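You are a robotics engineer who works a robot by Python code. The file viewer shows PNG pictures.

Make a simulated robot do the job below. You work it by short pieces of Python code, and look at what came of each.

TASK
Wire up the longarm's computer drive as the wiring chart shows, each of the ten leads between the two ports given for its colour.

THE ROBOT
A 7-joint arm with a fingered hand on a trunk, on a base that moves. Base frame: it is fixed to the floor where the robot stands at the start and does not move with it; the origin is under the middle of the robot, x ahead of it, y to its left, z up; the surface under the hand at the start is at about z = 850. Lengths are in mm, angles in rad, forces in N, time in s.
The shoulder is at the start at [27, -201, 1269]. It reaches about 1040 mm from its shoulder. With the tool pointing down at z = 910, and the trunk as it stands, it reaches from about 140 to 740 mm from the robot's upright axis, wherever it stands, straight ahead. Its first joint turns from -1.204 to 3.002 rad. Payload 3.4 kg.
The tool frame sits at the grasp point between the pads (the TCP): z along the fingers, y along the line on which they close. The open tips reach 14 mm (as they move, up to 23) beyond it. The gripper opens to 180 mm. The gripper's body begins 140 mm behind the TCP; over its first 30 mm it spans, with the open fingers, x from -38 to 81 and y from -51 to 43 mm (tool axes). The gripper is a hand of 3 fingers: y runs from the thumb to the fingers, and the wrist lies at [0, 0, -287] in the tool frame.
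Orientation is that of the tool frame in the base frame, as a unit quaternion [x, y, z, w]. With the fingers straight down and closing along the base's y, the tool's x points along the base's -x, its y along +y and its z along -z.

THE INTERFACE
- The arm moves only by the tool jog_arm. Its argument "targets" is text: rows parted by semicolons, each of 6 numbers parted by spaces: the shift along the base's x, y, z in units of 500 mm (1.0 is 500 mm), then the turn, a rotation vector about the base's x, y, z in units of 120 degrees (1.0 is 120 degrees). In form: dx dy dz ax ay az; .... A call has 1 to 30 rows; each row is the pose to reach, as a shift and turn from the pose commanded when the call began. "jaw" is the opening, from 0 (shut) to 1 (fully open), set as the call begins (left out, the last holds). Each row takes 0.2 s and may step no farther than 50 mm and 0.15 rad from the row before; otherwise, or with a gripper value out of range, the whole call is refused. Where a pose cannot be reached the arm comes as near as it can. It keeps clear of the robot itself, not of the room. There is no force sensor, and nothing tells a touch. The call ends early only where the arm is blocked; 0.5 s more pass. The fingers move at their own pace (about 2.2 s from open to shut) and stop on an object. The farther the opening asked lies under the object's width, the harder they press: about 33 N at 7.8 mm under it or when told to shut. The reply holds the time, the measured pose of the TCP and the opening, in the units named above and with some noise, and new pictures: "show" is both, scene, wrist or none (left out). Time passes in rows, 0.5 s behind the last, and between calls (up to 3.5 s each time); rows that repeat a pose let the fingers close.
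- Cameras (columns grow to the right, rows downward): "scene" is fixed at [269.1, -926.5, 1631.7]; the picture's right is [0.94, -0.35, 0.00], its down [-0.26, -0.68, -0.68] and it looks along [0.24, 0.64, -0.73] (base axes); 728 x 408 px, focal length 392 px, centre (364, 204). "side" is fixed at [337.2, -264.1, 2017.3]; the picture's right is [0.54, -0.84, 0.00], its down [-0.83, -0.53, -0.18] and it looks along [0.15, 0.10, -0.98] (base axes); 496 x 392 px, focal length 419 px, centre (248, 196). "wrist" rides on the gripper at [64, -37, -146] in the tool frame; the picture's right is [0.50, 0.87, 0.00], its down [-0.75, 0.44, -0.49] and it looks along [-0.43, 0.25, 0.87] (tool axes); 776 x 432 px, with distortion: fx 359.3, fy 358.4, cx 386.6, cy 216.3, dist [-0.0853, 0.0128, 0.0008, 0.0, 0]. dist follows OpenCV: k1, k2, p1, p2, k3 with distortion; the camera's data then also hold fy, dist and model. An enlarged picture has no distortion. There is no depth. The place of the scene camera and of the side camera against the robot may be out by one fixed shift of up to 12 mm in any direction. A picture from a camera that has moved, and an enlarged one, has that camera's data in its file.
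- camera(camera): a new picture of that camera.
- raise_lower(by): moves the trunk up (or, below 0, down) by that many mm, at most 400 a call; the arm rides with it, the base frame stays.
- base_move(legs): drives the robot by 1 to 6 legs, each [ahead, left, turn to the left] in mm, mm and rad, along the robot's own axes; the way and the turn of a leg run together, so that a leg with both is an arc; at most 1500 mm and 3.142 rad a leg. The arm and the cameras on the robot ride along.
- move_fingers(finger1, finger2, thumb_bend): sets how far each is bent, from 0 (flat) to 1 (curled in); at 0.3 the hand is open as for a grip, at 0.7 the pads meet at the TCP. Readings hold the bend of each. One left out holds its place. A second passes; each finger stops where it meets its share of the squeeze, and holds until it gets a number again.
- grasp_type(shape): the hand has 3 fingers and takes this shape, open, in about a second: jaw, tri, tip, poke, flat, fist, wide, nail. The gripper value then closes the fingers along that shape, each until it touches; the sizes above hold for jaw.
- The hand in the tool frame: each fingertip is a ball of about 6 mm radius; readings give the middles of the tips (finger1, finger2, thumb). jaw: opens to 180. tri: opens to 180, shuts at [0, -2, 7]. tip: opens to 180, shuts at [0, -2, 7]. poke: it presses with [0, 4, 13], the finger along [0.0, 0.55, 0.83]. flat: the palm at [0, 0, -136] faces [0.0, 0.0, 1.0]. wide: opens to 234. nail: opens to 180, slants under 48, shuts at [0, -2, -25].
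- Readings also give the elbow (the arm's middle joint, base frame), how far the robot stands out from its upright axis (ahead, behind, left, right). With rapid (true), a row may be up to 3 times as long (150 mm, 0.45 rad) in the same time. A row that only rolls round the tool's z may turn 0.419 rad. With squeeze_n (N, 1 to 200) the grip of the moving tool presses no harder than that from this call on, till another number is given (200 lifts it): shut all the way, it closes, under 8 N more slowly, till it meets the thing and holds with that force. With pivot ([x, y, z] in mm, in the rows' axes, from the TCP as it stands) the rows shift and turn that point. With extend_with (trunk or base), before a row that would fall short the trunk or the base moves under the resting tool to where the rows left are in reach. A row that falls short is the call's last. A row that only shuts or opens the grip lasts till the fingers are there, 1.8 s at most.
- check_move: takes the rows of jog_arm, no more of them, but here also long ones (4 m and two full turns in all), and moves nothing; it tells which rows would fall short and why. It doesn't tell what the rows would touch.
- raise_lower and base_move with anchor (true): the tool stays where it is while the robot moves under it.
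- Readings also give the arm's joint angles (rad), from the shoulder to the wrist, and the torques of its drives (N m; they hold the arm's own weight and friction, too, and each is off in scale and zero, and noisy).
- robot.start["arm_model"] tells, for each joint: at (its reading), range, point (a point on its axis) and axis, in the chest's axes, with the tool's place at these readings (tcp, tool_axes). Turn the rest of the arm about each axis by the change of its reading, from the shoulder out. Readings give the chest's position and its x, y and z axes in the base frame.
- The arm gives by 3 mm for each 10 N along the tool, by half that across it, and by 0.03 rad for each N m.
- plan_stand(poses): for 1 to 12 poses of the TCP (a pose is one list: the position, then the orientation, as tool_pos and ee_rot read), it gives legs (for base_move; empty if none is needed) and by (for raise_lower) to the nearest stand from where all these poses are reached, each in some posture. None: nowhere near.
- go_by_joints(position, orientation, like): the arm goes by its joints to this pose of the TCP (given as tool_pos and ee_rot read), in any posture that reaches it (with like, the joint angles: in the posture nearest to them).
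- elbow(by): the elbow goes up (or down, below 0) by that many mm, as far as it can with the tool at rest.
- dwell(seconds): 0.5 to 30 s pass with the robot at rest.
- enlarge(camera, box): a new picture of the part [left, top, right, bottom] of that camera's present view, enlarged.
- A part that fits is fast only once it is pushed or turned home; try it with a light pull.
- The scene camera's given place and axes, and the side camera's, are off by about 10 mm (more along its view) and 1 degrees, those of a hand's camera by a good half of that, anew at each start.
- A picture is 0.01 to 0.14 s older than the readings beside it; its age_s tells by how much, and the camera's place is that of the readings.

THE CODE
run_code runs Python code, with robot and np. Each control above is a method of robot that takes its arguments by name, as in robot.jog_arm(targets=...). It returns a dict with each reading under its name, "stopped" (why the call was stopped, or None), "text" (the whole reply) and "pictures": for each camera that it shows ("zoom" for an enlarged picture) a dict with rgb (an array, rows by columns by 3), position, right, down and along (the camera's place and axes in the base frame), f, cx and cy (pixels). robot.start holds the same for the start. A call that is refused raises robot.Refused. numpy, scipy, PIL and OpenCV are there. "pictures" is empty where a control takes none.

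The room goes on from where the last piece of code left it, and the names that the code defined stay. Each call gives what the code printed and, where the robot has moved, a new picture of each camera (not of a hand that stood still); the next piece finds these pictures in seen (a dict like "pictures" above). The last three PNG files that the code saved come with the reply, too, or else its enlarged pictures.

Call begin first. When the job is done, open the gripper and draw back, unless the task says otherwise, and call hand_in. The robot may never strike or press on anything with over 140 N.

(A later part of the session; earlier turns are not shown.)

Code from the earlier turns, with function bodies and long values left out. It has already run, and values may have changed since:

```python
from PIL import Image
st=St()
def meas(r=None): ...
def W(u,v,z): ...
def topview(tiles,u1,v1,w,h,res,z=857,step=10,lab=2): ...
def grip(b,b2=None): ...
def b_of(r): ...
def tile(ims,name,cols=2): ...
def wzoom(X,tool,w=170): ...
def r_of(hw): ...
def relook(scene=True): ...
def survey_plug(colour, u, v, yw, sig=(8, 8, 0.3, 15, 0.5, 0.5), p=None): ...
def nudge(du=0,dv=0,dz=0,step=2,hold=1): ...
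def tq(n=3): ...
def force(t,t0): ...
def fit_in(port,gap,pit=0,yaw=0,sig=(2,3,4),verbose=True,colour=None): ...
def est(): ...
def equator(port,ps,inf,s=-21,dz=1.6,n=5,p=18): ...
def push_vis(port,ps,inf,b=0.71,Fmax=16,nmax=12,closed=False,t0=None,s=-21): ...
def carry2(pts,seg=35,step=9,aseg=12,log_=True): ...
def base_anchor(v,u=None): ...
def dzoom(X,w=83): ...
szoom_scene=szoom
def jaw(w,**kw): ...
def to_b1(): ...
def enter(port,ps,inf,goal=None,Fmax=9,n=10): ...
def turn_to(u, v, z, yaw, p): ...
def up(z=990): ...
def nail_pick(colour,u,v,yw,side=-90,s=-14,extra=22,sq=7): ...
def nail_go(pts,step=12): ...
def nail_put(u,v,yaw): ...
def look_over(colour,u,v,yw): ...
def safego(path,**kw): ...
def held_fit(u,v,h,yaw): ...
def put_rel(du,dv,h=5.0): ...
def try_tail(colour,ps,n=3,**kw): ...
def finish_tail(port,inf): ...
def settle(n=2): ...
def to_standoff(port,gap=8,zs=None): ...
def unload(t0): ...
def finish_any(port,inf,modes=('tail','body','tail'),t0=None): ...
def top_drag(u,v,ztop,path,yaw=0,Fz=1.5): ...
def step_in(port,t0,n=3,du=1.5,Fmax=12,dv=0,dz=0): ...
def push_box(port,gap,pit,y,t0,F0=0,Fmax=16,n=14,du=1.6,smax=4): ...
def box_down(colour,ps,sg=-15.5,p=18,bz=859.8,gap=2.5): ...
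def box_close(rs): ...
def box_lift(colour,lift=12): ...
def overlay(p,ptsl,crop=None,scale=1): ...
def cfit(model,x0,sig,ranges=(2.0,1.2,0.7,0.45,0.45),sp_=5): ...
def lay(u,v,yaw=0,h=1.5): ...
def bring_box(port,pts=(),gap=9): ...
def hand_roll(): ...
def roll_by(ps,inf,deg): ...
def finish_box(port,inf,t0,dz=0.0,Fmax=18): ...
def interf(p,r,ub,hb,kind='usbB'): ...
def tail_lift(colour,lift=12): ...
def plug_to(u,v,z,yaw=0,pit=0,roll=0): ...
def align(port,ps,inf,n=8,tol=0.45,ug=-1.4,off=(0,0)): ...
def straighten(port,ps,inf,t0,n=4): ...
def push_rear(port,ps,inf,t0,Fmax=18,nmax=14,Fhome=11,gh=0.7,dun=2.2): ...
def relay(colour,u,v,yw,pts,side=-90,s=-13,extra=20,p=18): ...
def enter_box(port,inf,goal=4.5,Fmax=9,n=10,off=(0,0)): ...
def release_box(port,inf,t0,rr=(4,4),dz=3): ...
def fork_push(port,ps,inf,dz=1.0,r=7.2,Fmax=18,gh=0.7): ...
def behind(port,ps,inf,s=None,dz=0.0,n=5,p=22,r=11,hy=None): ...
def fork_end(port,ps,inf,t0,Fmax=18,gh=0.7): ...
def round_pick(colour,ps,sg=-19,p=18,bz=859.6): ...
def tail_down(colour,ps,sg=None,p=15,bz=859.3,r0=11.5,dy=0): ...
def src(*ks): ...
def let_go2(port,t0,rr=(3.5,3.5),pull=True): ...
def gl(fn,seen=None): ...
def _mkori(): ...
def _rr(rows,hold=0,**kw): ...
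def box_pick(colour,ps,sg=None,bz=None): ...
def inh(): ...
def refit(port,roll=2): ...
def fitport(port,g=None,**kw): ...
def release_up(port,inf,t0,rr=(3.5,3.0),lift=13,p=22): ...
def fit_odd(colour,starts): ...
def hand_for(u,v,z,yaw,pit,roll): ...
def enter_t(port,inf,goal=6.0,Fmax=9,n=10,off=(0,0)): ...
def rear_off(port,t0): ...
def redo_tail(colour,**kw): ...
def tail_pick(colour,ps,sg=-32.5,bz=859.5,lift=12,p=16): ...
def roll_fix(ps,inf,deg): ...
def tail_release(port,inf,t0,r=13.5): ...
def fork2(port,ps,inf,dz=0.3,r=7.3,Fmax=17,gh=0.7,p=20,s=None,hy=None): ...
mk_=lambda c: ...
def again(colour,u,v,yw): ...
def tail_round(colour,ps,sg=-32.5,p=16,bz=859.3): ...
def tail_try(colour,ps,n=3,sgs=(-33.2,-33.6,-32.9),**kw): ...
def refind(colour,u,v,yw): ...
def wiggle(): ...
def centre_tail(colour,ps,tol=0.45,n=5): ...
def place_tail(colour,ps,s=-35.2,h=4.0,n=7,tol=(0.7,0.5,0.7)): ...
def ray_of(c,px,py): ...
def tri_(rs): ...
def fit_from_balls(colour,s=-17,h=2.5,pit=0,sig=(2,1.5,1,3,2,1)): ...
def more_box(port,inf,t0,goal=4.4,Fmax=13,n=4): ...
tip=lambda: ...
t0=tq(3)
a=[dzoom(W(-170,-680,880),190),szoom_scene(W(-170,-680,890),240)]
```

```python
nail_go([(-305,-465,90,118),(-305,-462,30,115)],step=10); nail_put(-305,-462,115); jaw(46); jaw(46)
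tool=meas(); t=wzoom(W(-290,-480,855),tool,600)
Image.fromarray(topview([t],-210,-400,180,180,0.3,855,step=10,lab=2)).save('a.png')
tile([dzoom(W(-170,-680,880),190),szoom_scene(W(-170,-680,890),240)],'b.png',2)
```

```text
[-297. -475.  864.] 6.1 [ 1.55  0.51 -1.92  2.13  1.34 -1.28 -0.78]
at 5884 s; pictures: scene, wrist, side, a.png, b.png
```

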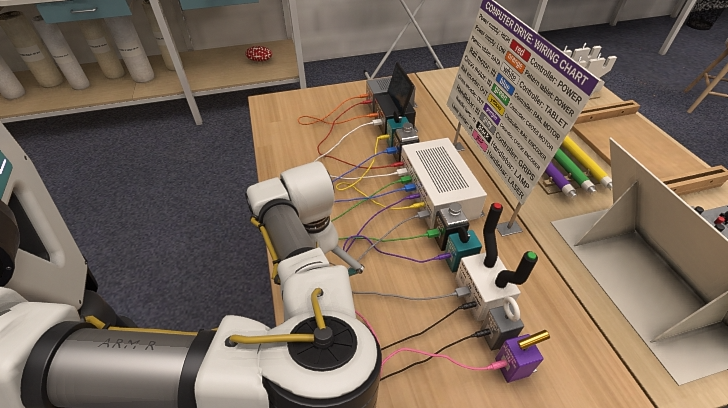

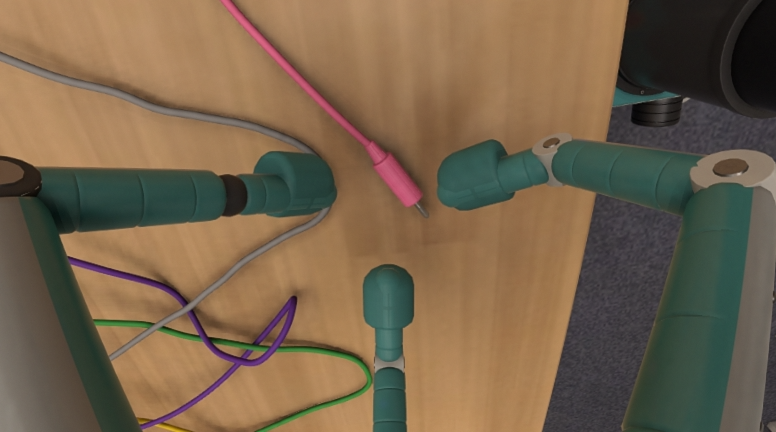

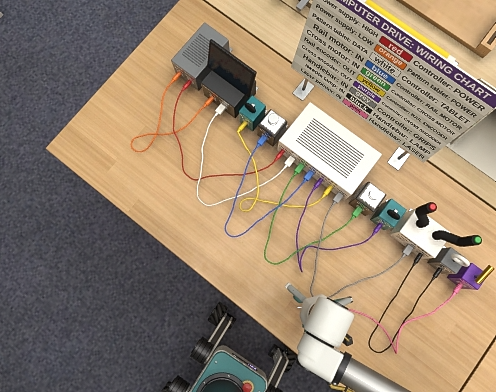

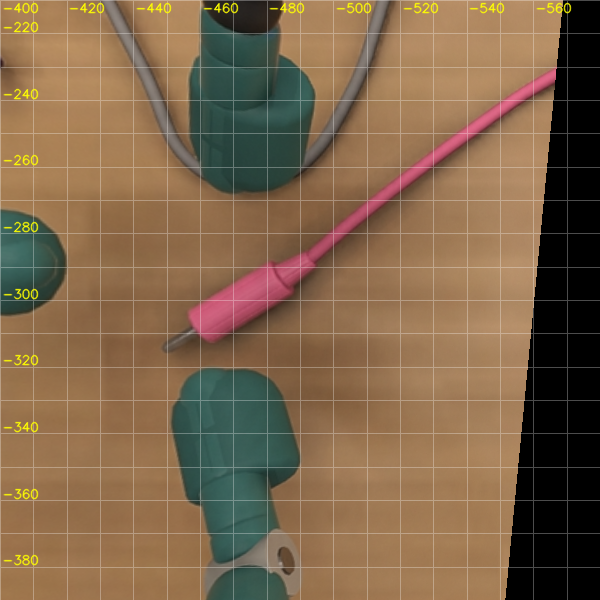

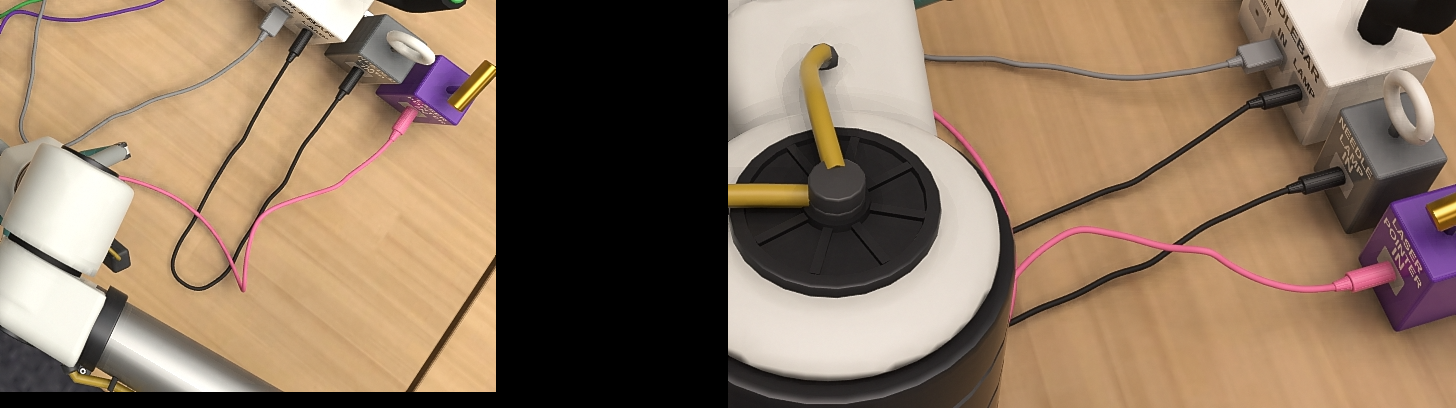

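```python
ok=nail_pick('pink',-307,-461,119,side=-90,s=-13.5,extra=18); print(ok)
if ok:
    nail_go([(-300,-475,30,100),(-280,-510,30,70),(-240,-555,28,40),(-190,-575,22,20),(-135,-582,16,10)],step=10)
tile([st.dbg[-1],dzoom(W(-170,-660,880),190),szoom_scene(W(-170,-660,890),240)],'a.png',2)
```

```text
pink at [-307.4 -462.6  857. ] yaw 121.8 inl 0.79 score 352
nail down 859.7 [ 0.   0.4 -1.8] shut [[5.1, 4.3, -25.5], [-6.1, 4.1, -25.4], [0.1, -14.8, -26.0]] lifted [[5.1, 4.3, -25.5], [-6.1, 4.1, -25.4], [0.1, -14.8, -26.0]] 10.2
True
[-149. -582.  848.] 10.2 [ 1.38  0.64 -1.72  1.72  1.36 -1.33 -0.52]
at 5912 s; pictures: scene, wrist, side, a.png
```

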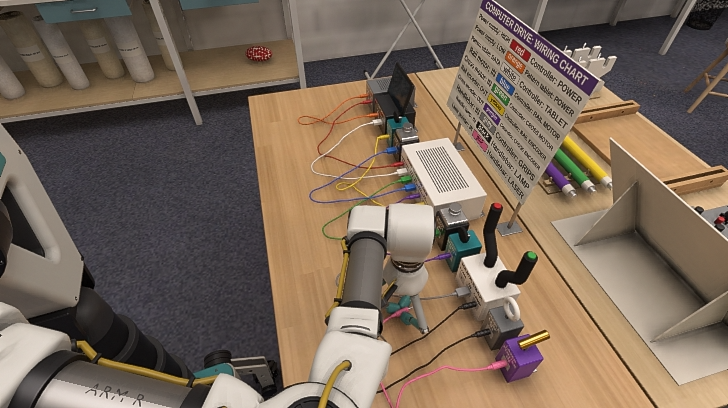

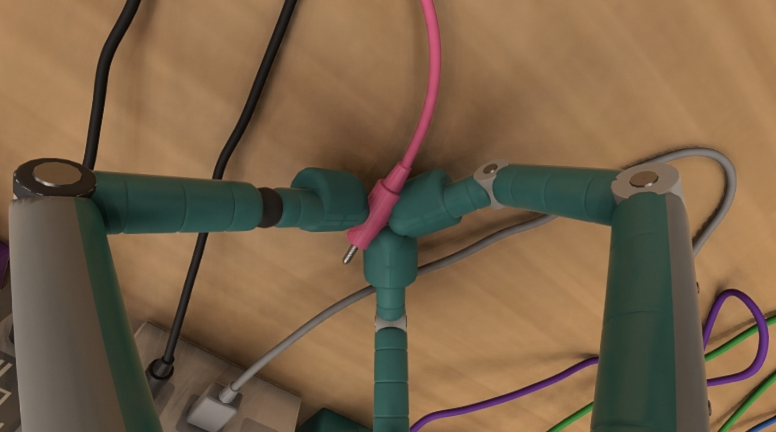

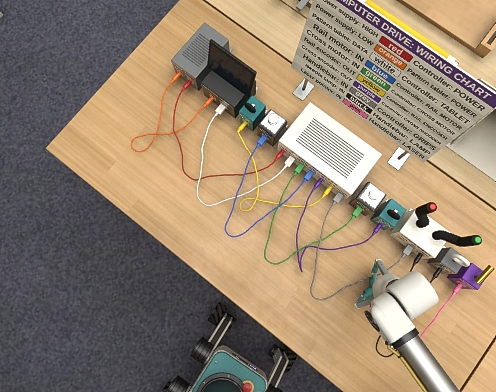

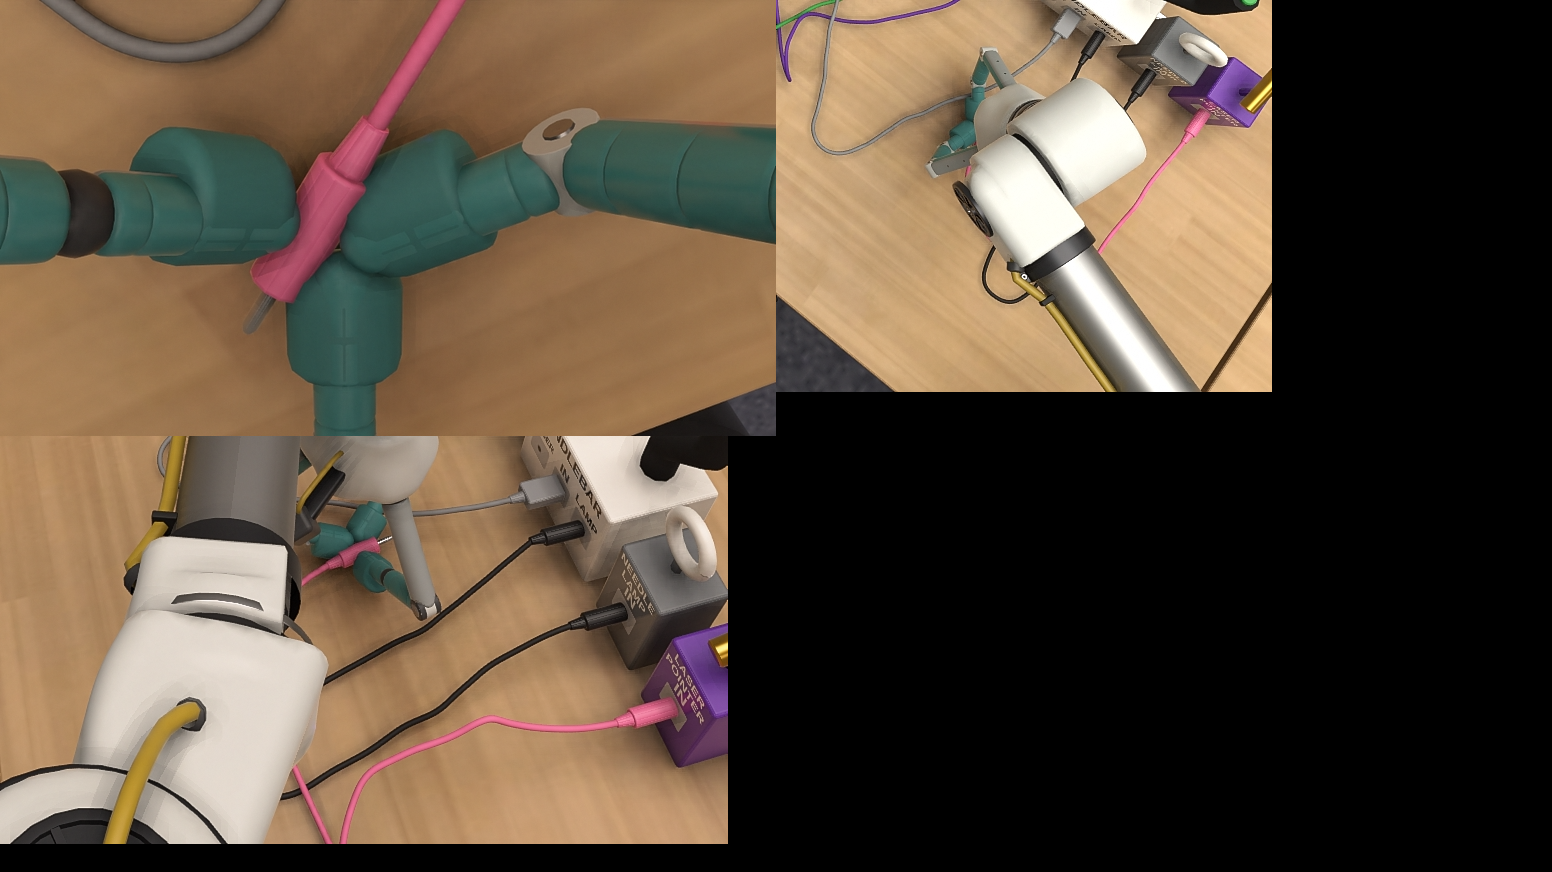

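```python
nail_put(-130,-590,16); up(1000); turn_to(-170,-600,1000,16,16); to_b1(); base_anchor(-420,-705)
u,v,yw=look_over('pink',-130,-590,16); print(u,v,yw)
ps,top=survey_plug('pink',u,v,yw,sig=(4,4,.3,8,.5,.5),p=16); tile([top],'a.png',1)
```

```text
[[37.6, 20.9, 6.3], [-37.5, 20.6, 7.8], [-0.1, 54.1, -38.1]]
base None (array([-703.61, -416.73]), 0.003) tool [-169. -602. 1001.] [156.5, -889.6, 1296.0]
blobs [[9.0, -131.0, -577.0, 35.0]]
-131.08859881749964 -576.7495699871405 35.28968222280594
pink at [-130.7 -577.5  856.3] yaw 34.7 inl 0.69 score 365
  blocked area left/right mm2 [0.0, 0.0]
at 5937 s; pictures: scene, wrist, side, a.png
```

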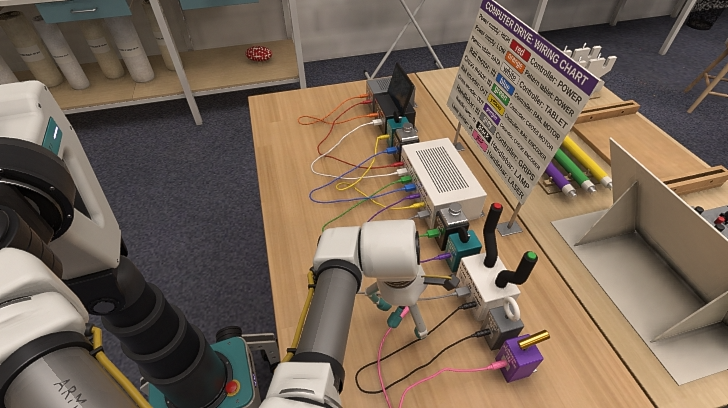

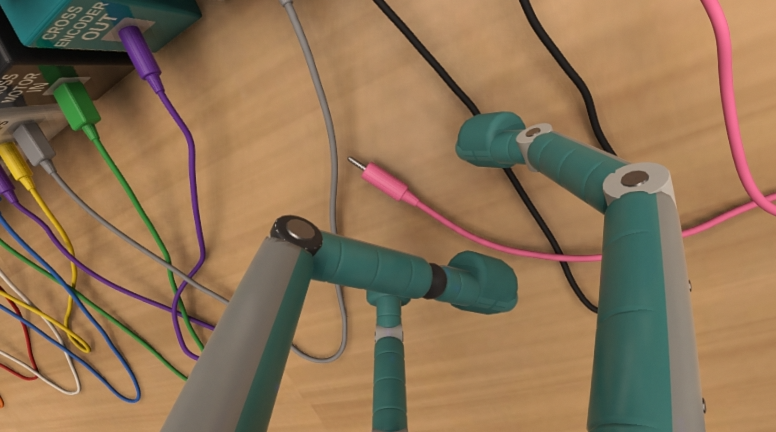

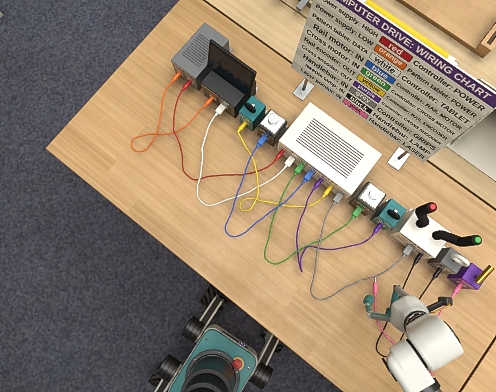

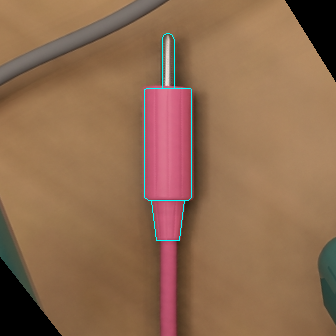

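```python
port='h_laser'
ps=tail_down('pink',ps,p=16,sg=-35,bz=859.5); ps,im=place_tail('pink',ps,s=-35.6,h=3.8)
st.dbg=[im]; grip(0.71); print(st.last['fingertips'][:2]); ps2,ims=tail_lift('pink'); tile(st.dbg[1:]+ims,'a.png',2)
if ps2 is not None: inh()
```

```text
pink at [-130.8 -576.9  856.6] yaw 34.9 inl 0.46 score 374
pink at [-130.3 -575.7  856.8] yaw 36.3 inl 0.37 score 373
  balls [[-37.1, -12.4, 1.7], [-37.6, 10.1, 1.5]] mid [-37.3  -1.1   1.6] bz 859.7
pink at [-130.4 -576.8  856.7] yaw 36.4 inl 0.42 score 371
  balls [[-37.2, -11.5, 2.2], [-37.6, 11.0, 1.9]] mid [-37.4  -0.2   2.1] bz 859.8
pink at [-131.5 -576.7  856.7] yaw 36.5 inl 0.65 score 364
  mid [-37.6   0.3   1. ] bz 859.6 [ 0.7  0.6 -1.3]
pink at [-129.7 -576.3  856.6] yaw 37.2 inl 0.44 score 365
  mid [-35.7  -0.1   3.1] bz 860.6 [-0.3  0.4 -0.3]
[[4.7, 0.7, 5.8], [-6.1, 2.0, 6.7]]
plug [-130.6 -576.   871.3] ypr [36.4 -1.7 -0. ] inl 0.79 balls [-32.1  -3.5   2.5] [-32.8   7.3   1.2]
frac 0.92 relyaw 1.6 [[4.7, 0.7, 5.8], [-6.1, 2.0, 6.7]]
plug [-131. -576.  871.] [36.4 -1.7 -0. ] H [  0.3 -29.   17.9] [[4.7, 0.7, 5.8], [-6.1, 2.0, 6.7]] [167.3, -881.4, 1256.4]
at 5954 s; pictures: scene, wrist, side, a.png
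```

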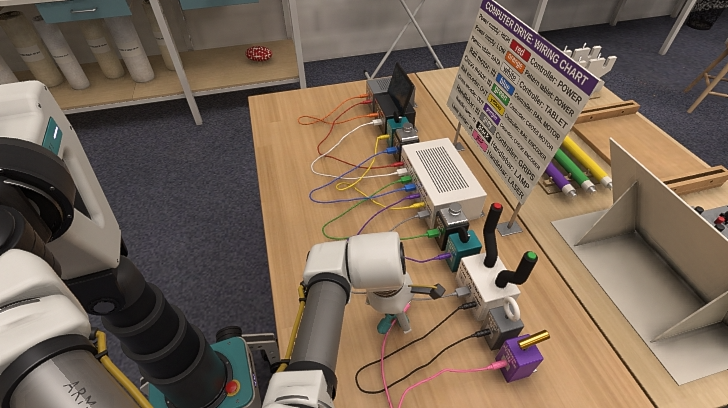

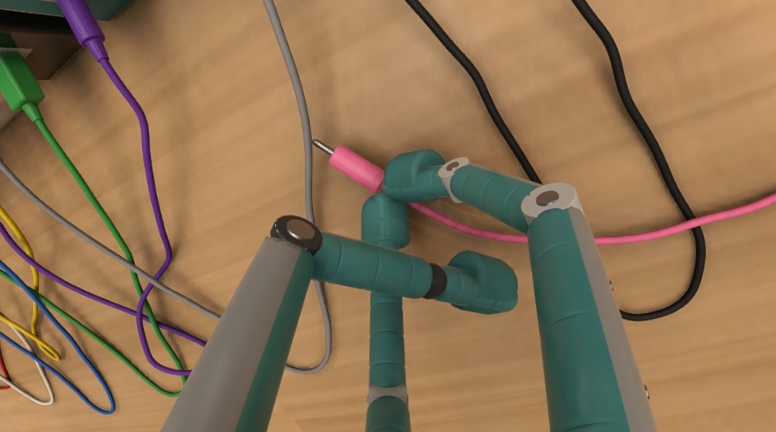

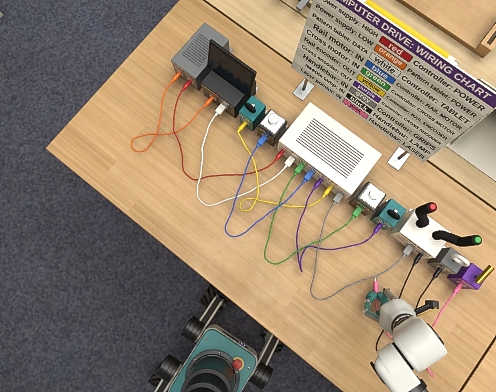

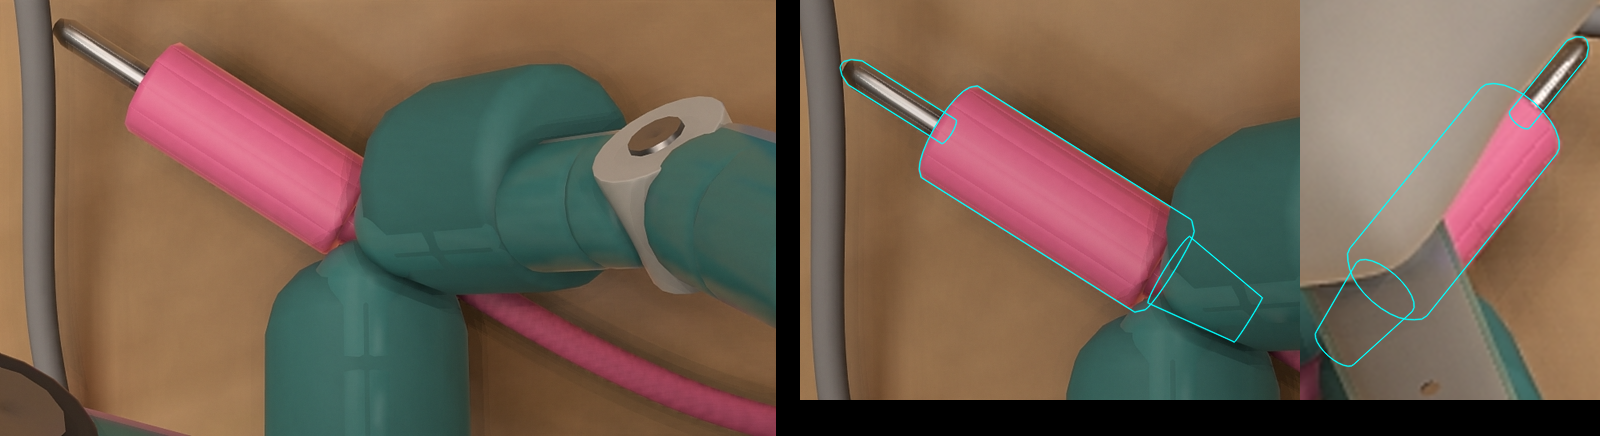

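```python
wiggle(); carry2([(-130,-580,874,20),(-125,-578,877,0)],seg=12,step=5,aseg=6); inh(); ps,im=relook(); tile([im,wzoom(W(-80,-570,880),meas(),400)],'a.png',2)
```

```text
wiggle [1.2, 1.4, 1.1] [[4.7, 0.7, 5.8], [-6.1, 2.0, 6.7]]
relyaw [1.7, 2.4, 3.3, 3.6, 3.9, 4.2, 4.4]
plug [-126. -579.  877.] [ 0.4 -7.2 -0. ] H [ -1.1 -28.4  19.9] [[4.7, 0.7, 5.8], [-6.1, 2.0, 6.7]] [210.6, -851.3, 1243.7]
plug [-125.  -579.1  877.3] ypr [ 0.3 -7.2 -0. ] inl 0.85 balls [-32.9  -3.5   2.1] [-32.9   7.4   0.8]
at 5964 s; pictures: scene, wrist, side, a.png
```

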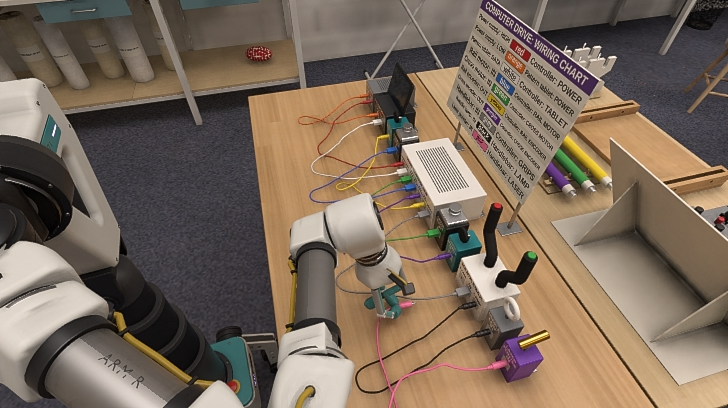

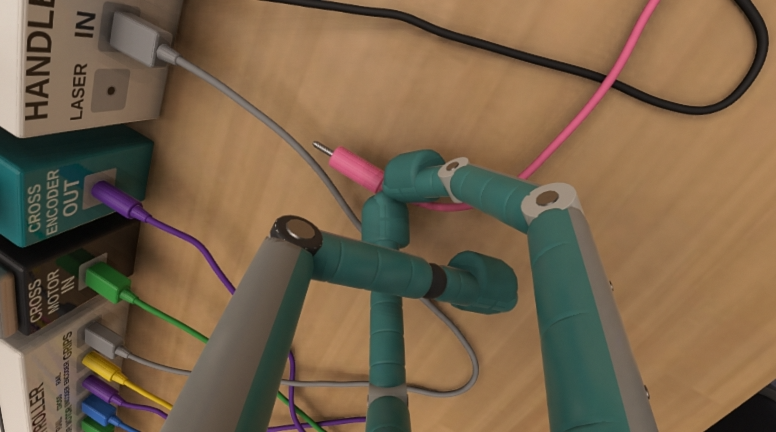

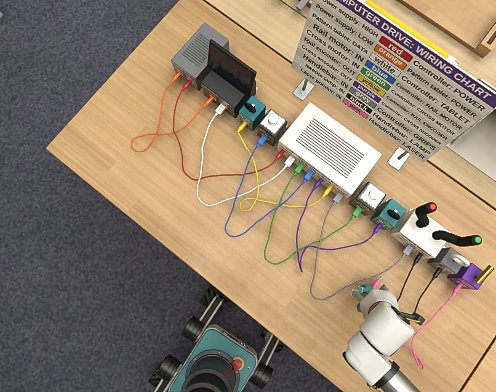

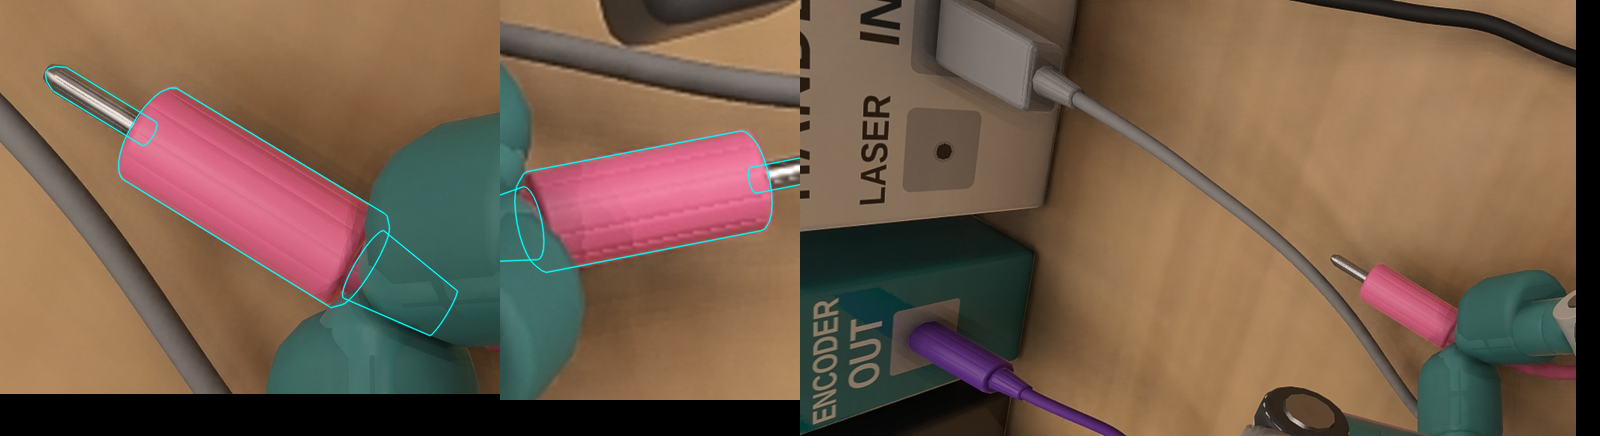

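```python
carry2([(-110,-565,892,0),(-80,-553,896,0),(-52,-553,892,0)],seg=14,step=5,aseg=6); ps,im=relook()
ps,inf,im=to_standoff(port,gap=8); ps,inf,ims=align(port,ps,inf); tile([im]+ims[-1:],'a.png',1)
```

```text
relyaw [3.8, 4.0, 3.9, 4.1, 4.1, 4.2, 4.0, 3.8]
plug [ -52.5 -552.8  891. ] ypr [-0.4 -5.6 -0. ] inl 0.87 balls [-33.2  -4.1   3.6] [-33.4   6.7   2.4]
tip [-6.6  1.5 -3.3] root [-20.2   1.6  -3.3] ypr [-0.2 -0.3 -0.1] inl 0.88 ncc 0.93 dt [ 2.5 -0.4 -1.7] [0.  0.1] balls [-33.4  -4.4   4.5] [-33.6   6.4   3.2]
tip [-4.2  0.2 -0.9] root [-17.9   0.3  -0.9] ypr [-0.4 -0.  -0. ] inl 0.87 ncc 0.88 dt [ 1.4  0.2 -0.8] [0.  0.1] balls [-33.7  -4.7   5.1] [-33.9   6.2   3.8]
tip [-2.3  0.3 -0.5] root [-16.    0.4  -0.7] ypr [-0.6  0.6 -0. ] inl 0.86 ncc 0.83 dt [ 1. -1. -1.] [0.  0.1] balls [-33.9  -4.9   5.7] [-34.1   5.9   4.5]
tip [-1.2 -0.4  1.9] root [-14.9  -0.    1.1] ypr [-1.5  3.1  0.1] inl 0.84 ncc 0.81 dt [ 0.9  0.3 -0.2] [0.  0.1] balls [-33.7  -5.6   7.4] [-34.2   5.3   6.2]
tip [-1.6  0.4  1. ] root [-15.3   0.7   0.4] ypr [-1.3  2.6  0.1] inl 0.84 ncc 0.82 dt [1.8 0.7 0.6] [0.  0.1] balls [-33.9  -5.5   7.3] [-34.3   5.3   6. ]
tip [-0.1 -0.5 -1.2] root [-13.8  -0.2  -1.8] ypr [-1.6  2.4 -0.1] inl 0.83 ncc 0.79 dt [ 0.3 -1.1 -0.6] [0.  0.1] balls [-33.9  -5.6   7.4] [-34.4   5.3   6.1]
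tip [-1.   0.3 -1.1] root [-14.7   0.6  -1.6] ypr [-1.2  1.8 -0. ] inl 0.84 ncc 0.82 dt [ 0.5  0.3 -0.3] [0.  0.1] balls [-34.   -5.5   7.3] [-34.4   5.3   6. ]
tip [-1.6 -1.   0.4] root [-15.3  -0.7  -0.1] ypr [-1.4  2.2  0. ] inl 0.83 ncc 0.80 dt [-0.2 -0.2 -0.4] [0.  0.1] balls [-34.   -5.6   7.5] [-34.5   5.2   6.3]
tip [-1.5  0.5  0.1] root [-15.2   0.9  -0.5] ypr [-1.5  2.8  0. ] inl 0.84 ncc 0.82 dt [-0.  -0.7 -0.6] [0.  0.1] balls [-34.   -5.7   7.9] [-34.5   5.1   6.7]
at 5979 s; pictures: scene, wrist, side, a.png
```

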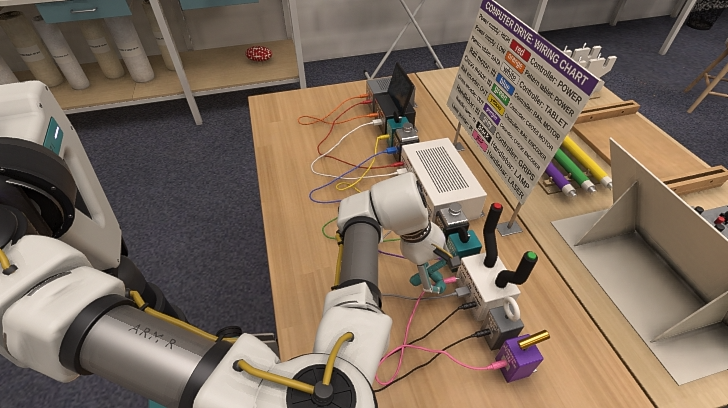

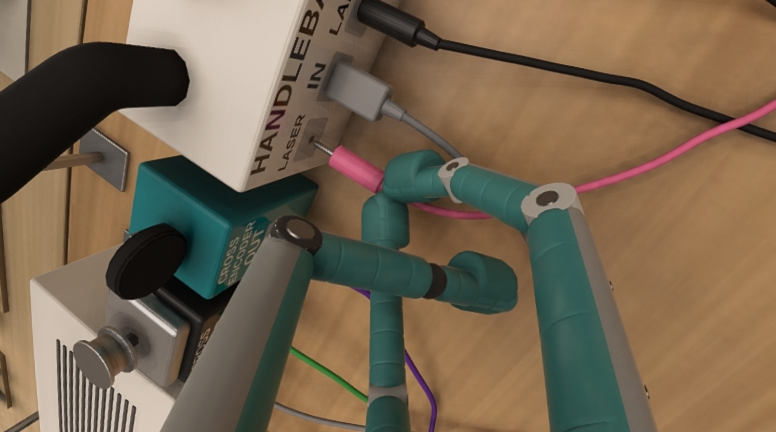

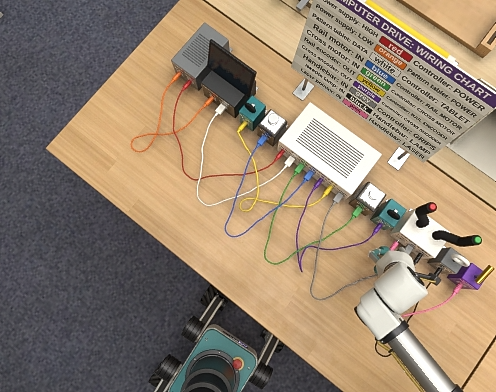

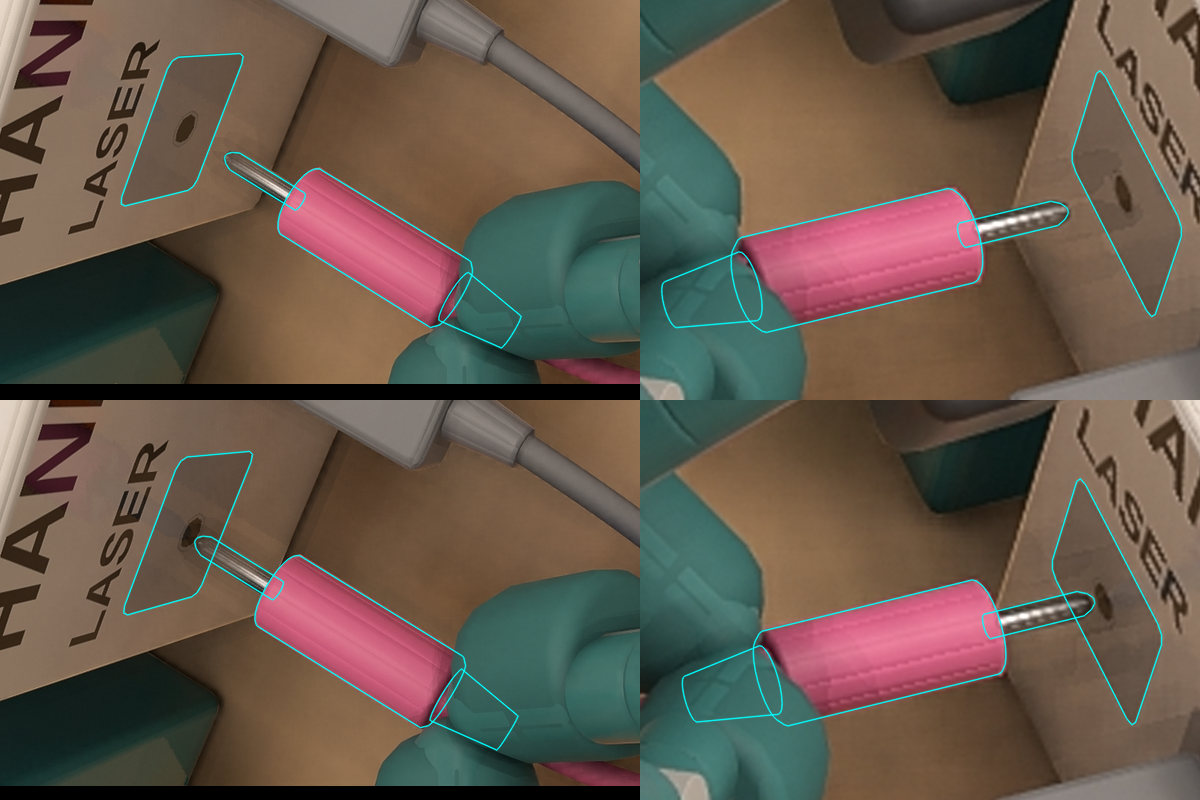

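```python
ps,inf,ims,t0=enter(port,ps,inf,goal=6.3,Fmax=8); tile(ims[-2:],'a.png',1); print(inf['gap'])
```

```text
tip [-0.5 -0.3 -0.6] root [-14.2   0.1  -1.2] ypr [-1.5  2.6  0. ] inl 0.83 ncc 0.80 dt [0.8 0.2 0.2] [0.  0.1] balls [-34.   -5.8   8. ] [-34.5   5.1   6.7]
     F [-0.6 -0.2  0.4] [[4.7, 0.7, 5.8], [-6.1, 2.0, 6.7]]
tip [ 1.7 -0.4  1.3] root [-12.    0.    0.7] ypr [-1.9  2.5  0.1] inl 1.00 ncc 0.82 dt [ 1.1 -0.3  0.3] [0.  0.1] balls [-34.   -5.8   8. ] [-34.5   5.1   6.8]
     F [ 0.1 -0.2  0.3] [[4.7, 0.7, 5.8], [-6.1, 2.0, 6.7]]
gap 10.9 depth 2.8 yaw 0.1 pit 3.2 roll 0.0 off [-0.1  0.1] inl 0.99 ncc 0.79 score 638 dt [ 0.7  0.1 -0.1] balls [-34.6  -5.8   8.2] [-34.4   4.4   8.3]
     F [ 2.4  0.3 -1. ] [[5.7, 2.2, 6.8], [-4.5, 2.7, 6.4]]
gap 10.3 depth 3.4 yaw 0.3 pit 2.0 roll 0.0 off [0.  0.1] inl 0.99 ncc 0.79 score 644 dt [ 0.7 -0.3 -0.2] balls [-35.1  -6.2   7.4] [-34.4   4.4   8.3]
     F [2.3 0.1 1. ] [[6.1, 2.9, 7.2], [-4.5, 2.7, 6.4]]
gap 9.6 depth 4.1 yaw 0.1 pit 1.4 roll 0.0 off [0.  0.1] inl 0.99 ncc 0.79 score 632 dt [ 0.7 -0.8 -0.5] balls [-34.6  -5.9   7.1] [-34.    4.7   7.9]
     F [3.2 0.3 0.5] [[6.1, 2.9, 7.2], [-4.5, 2.7, 6.4]]
gap 9.0 depth 4.7 yaw -0.0 pit 3.6 roll 0.0 off [-0.1  0. ] inl 0.98 ncc 0.79 score 542 dt [ 0.5 -1.   0.6] balls [-32.2  -5.    8.7] [-29.6   4.9  10.3]
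     F [-0.9 -0.6  1.2] [[5.4, 3.0, 6.9], [-4.7, 0.7, 6.0]]
9.018254225333648
at 5988 s; pictures: scene, wrist, side, a.png
```

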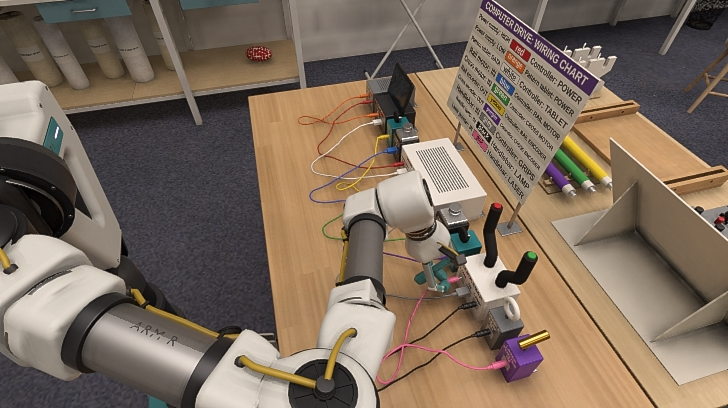

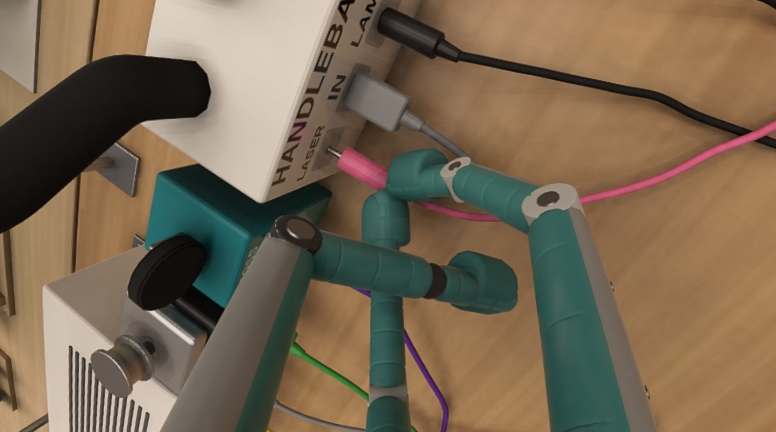

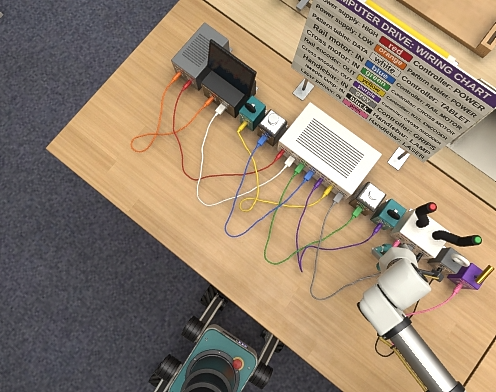

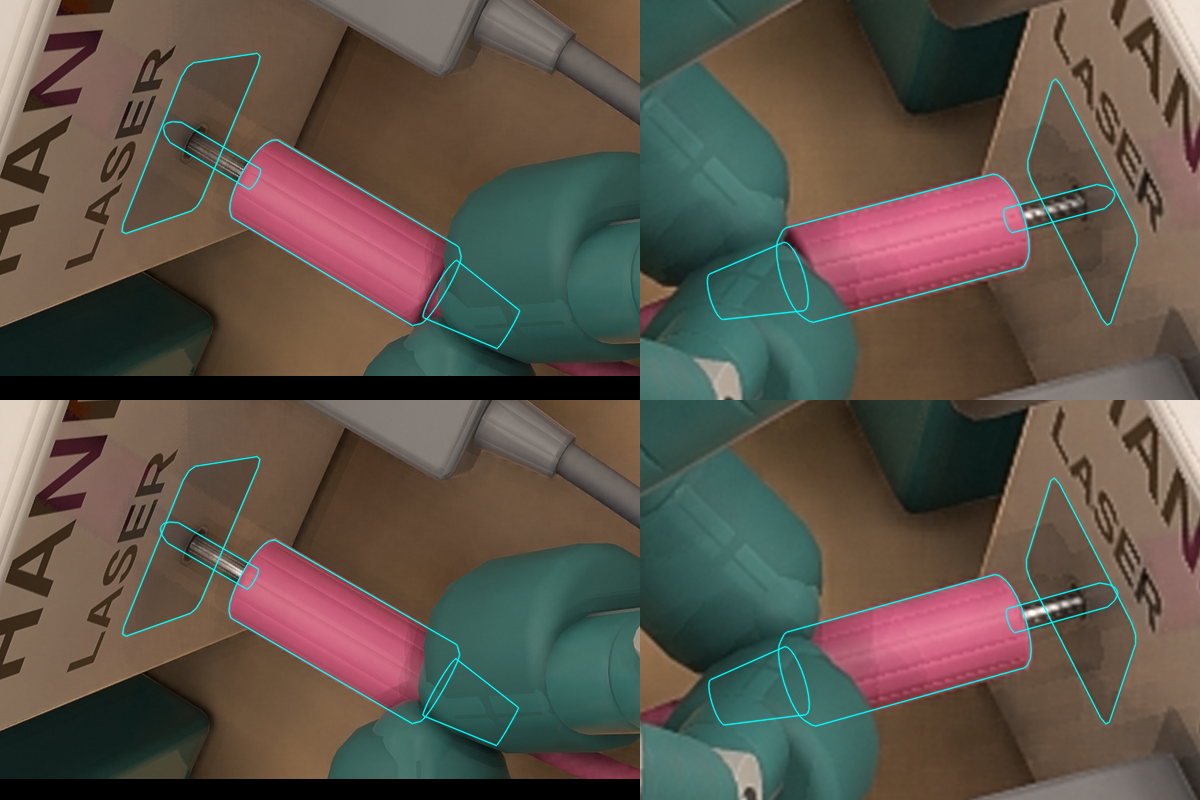

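```python
nudge(0,0,2,hold=0); grip(0.68); grip(b_of(r_of(5.8)+1.0),b_of(r_of(5.8)+3.0)); st.last=robot.dwell(seconds=0.5)
ps,inf,im=fit_in(port,inf['gap'],inf['pit']+1,inf['yaw'],sig=(1.5,2,3))
ps,inf,im1=equator(port,ps,inf,s=-22,dz=1.0,p=19); tile([im,im1],'a.png',1)
```

```text
gap 9.0 depth 4.7 yaw -0.0 pit 4.5 roll -0.0 off [-0.1  0.1] inl 0.95 ncc 0.79 score 749 dt [ 0.9 -1.1 -0.3] balls [-36.3 -13.4  11.1] [-35.9  15.6   9.5]
gap 9.0 depth 4.7 yaw -0.3 pit 4.3 roll -0.0 off [-0.2  0.1] inl 0.89 ncc 0.75 score 751 dt [ 0.3 -0.4 -0.7] balls [-22.1 -14.6   3.4] [-23.7  14.4   1.9]
gap 8.8 depth 4.9 yaw -0.7 pit 5.2 roll -0.0 off [-0.2 -0. ] inl 0.93 ncc 0.75 score 754 dt [ 0.7 -0.6  0.6] balls [-21.5 -14.3   1.1] [-23.3  14.7  -0.4]
  residual [-0.9  0.2 -0.1]
at 5994 s; pictures: scene, wrist, side, a.png
```

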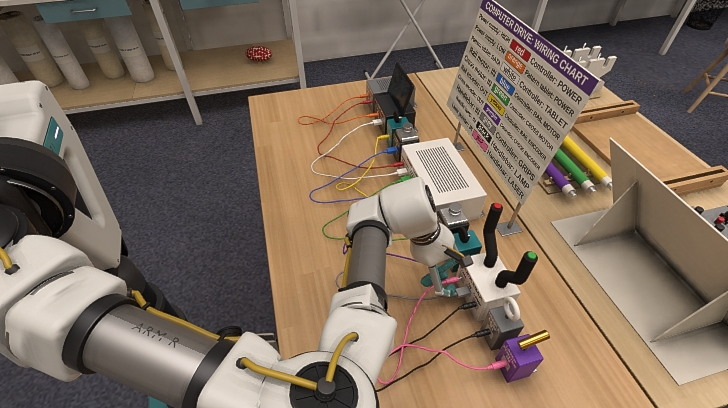

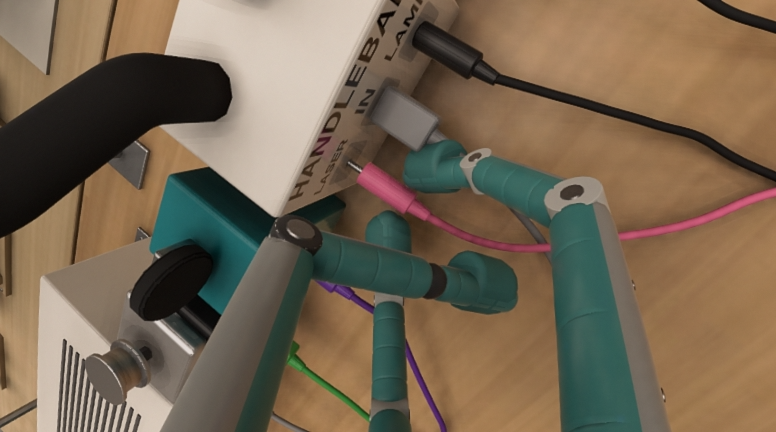

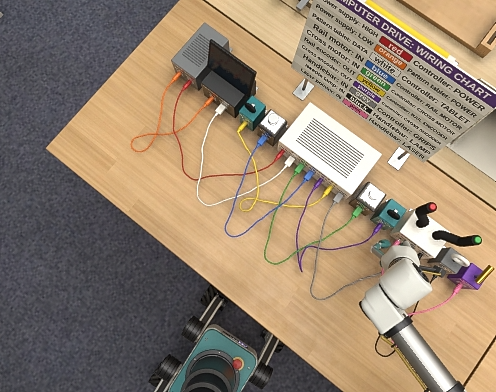

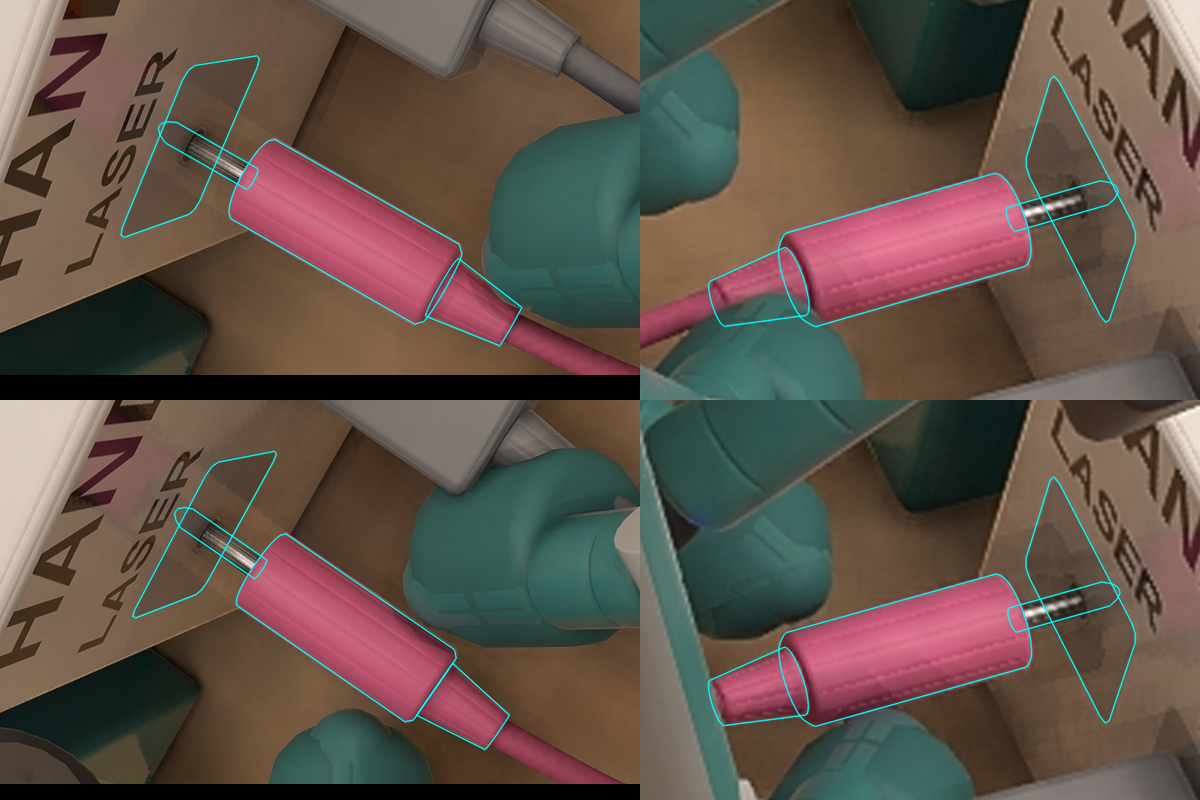

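```python
ps,inf,ims,t0=push_vis(port,ps,inf,nmax=14); tile(ims[-2:],'a.png',1)
```

```text
closed [[8.9, 2.7, 8.5], [-9.4, 3.1, 8.6]] [3.2 0.3 0.4]
gap 6.8 depth 6.9 yaw -1.1 pit 2.1 roll -0.0 off [-0.1  0.1] inl 0.96 ncc 0.73 score 702 dt [ 1.6 -0.2  0.3] balls [-19.7  -9.8  -0.7] [-20.4   8.5  -1. ]
gap 6.3 depth 7.4 yaw -1.5 pit 0.5 roll 0.0 off [0.1 0. ] inl 0.93 ncc 0.84 score 668 dt [1.  0.1 0.5] balls [-19.6 -10.1  -0.6] [-19.8   9.1   0.1]
     F [5.4 0.6 0.4] [[9.1, 4.3, 8.5], [-10.1, 3.8, 7.9]]
gap 5.9 depth 7.8 yaw -1.6 pit 0.4 roll -0.0 off [0.2 0. ] inl 0.90 ncc 0.81 score 657 dt [ 0.7 -0.1  1.2] balls [-19.  -10.1  -0.5] [-19.2   9.1   0.2]
     F [5.8 0.3 1. ] [[9.1, 4.3, 8.5], [-10.1, 3.8, 7.9]]
gap 5.5 depth 8.2 yaw -1.4 pit 0.8 roll -0.0 off [ 0.1 -0. ] inl 0.94 ncc 0.84 score 636 dt [ 0.4 -0.1 -0.3] balls [-18.9 -10.9   0. ] [-19.7   9.2  -0.4]
     F [7.7 0.9 0.2] [[9.9, 5.4, 7.9], [-10.3, 5.9, 8.1]]
gap 5.0 depth 8.7 yaw -1.2 pit 2.5 roll 0.0 off [ 0.1 -0.1] inl 0.93 ncc 0.80 score 621 dt [0.4 0.4 0.5] balls [-18.3 -10.   -0.4] [-19.4   8.7  -0.2]
     F [ 9.7  0.8 -0.5] [[9.0, 6.0, 8.3], [-9.7, 6.7, 7.8]]
gap 4.5 depth 9.2 yaw 0.3 pit 1.4 roll 0.0 off [-0.1 -0. ] inl 0.96 ncc 0.80 score 563 dt [ 0.9 -0.8  0.1] balls [-19.2 -10.    0.2] [-19.7   8.1  -0.2]
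     F [ 9.7 -0.1  0.3] [[8.4, 7.4, 8.4], [-9.7, 8.1, 8.5]]
gap 4.0 depth 9.7 yaw -0.1 pit 0.8 roll 0.0 off [0. 0.] inl 0.94 ncc 0.79 score 535 dt [ 0.8 -0.4  0.1] balls [-17.9  -9.5   0.7] [-18.6   8.4  -0.9]
     F [11.2  0.4  1.3] [[7.9, 7.6, 8.4], [-10.0, 8.7, 9.6]]
gap 1.7 depth 12.0 yaw 0.9 pit -0.3 roll -0.0 off [-0.1  0.1] inl 0.90 ncc 0.74 score 505 dt [1.3 0.9 0.6] balls [-18.2  -9.9   0.4] [-18.8   9.3  -0.2]
     F [12.2 -0.4  1.4] [[7.9, 8.9, 9.0], [-11.2, 9.9, 9.2]]
gap -0.2 depth 13.9 yaw -0.2 pit 0.5 roll 0.0 off [ 0. -0.] inl 0.91 ncc 0.72 score 518 dt [ 2.5  0.4 -0.4] balls [-18.1  -9.6  -0.1] [-19.    9.5  -0.6]
     F [10.4  0.7  0.7] [[7.9, 8.9, 9.0], [-11.2, 9.9, 9.2]]
gap -0.3 depth 14.0 yaw -0.7 pit 1.6 roll 0.0 off [ 0. -0.] inl 0.91 ncc 0.72 score 502 dt [ 0.3 -0.1 -0.1] balls [-17.4  -9.5   0.1] [-18.7   8.5   0.4]
     F [13.3  0.7  0.4] [[7.9, 8.9, 9.0], [-10.1, 9.8, 8.3]]
at 6007 s; pictures: scene, wrist, side, a.png
```

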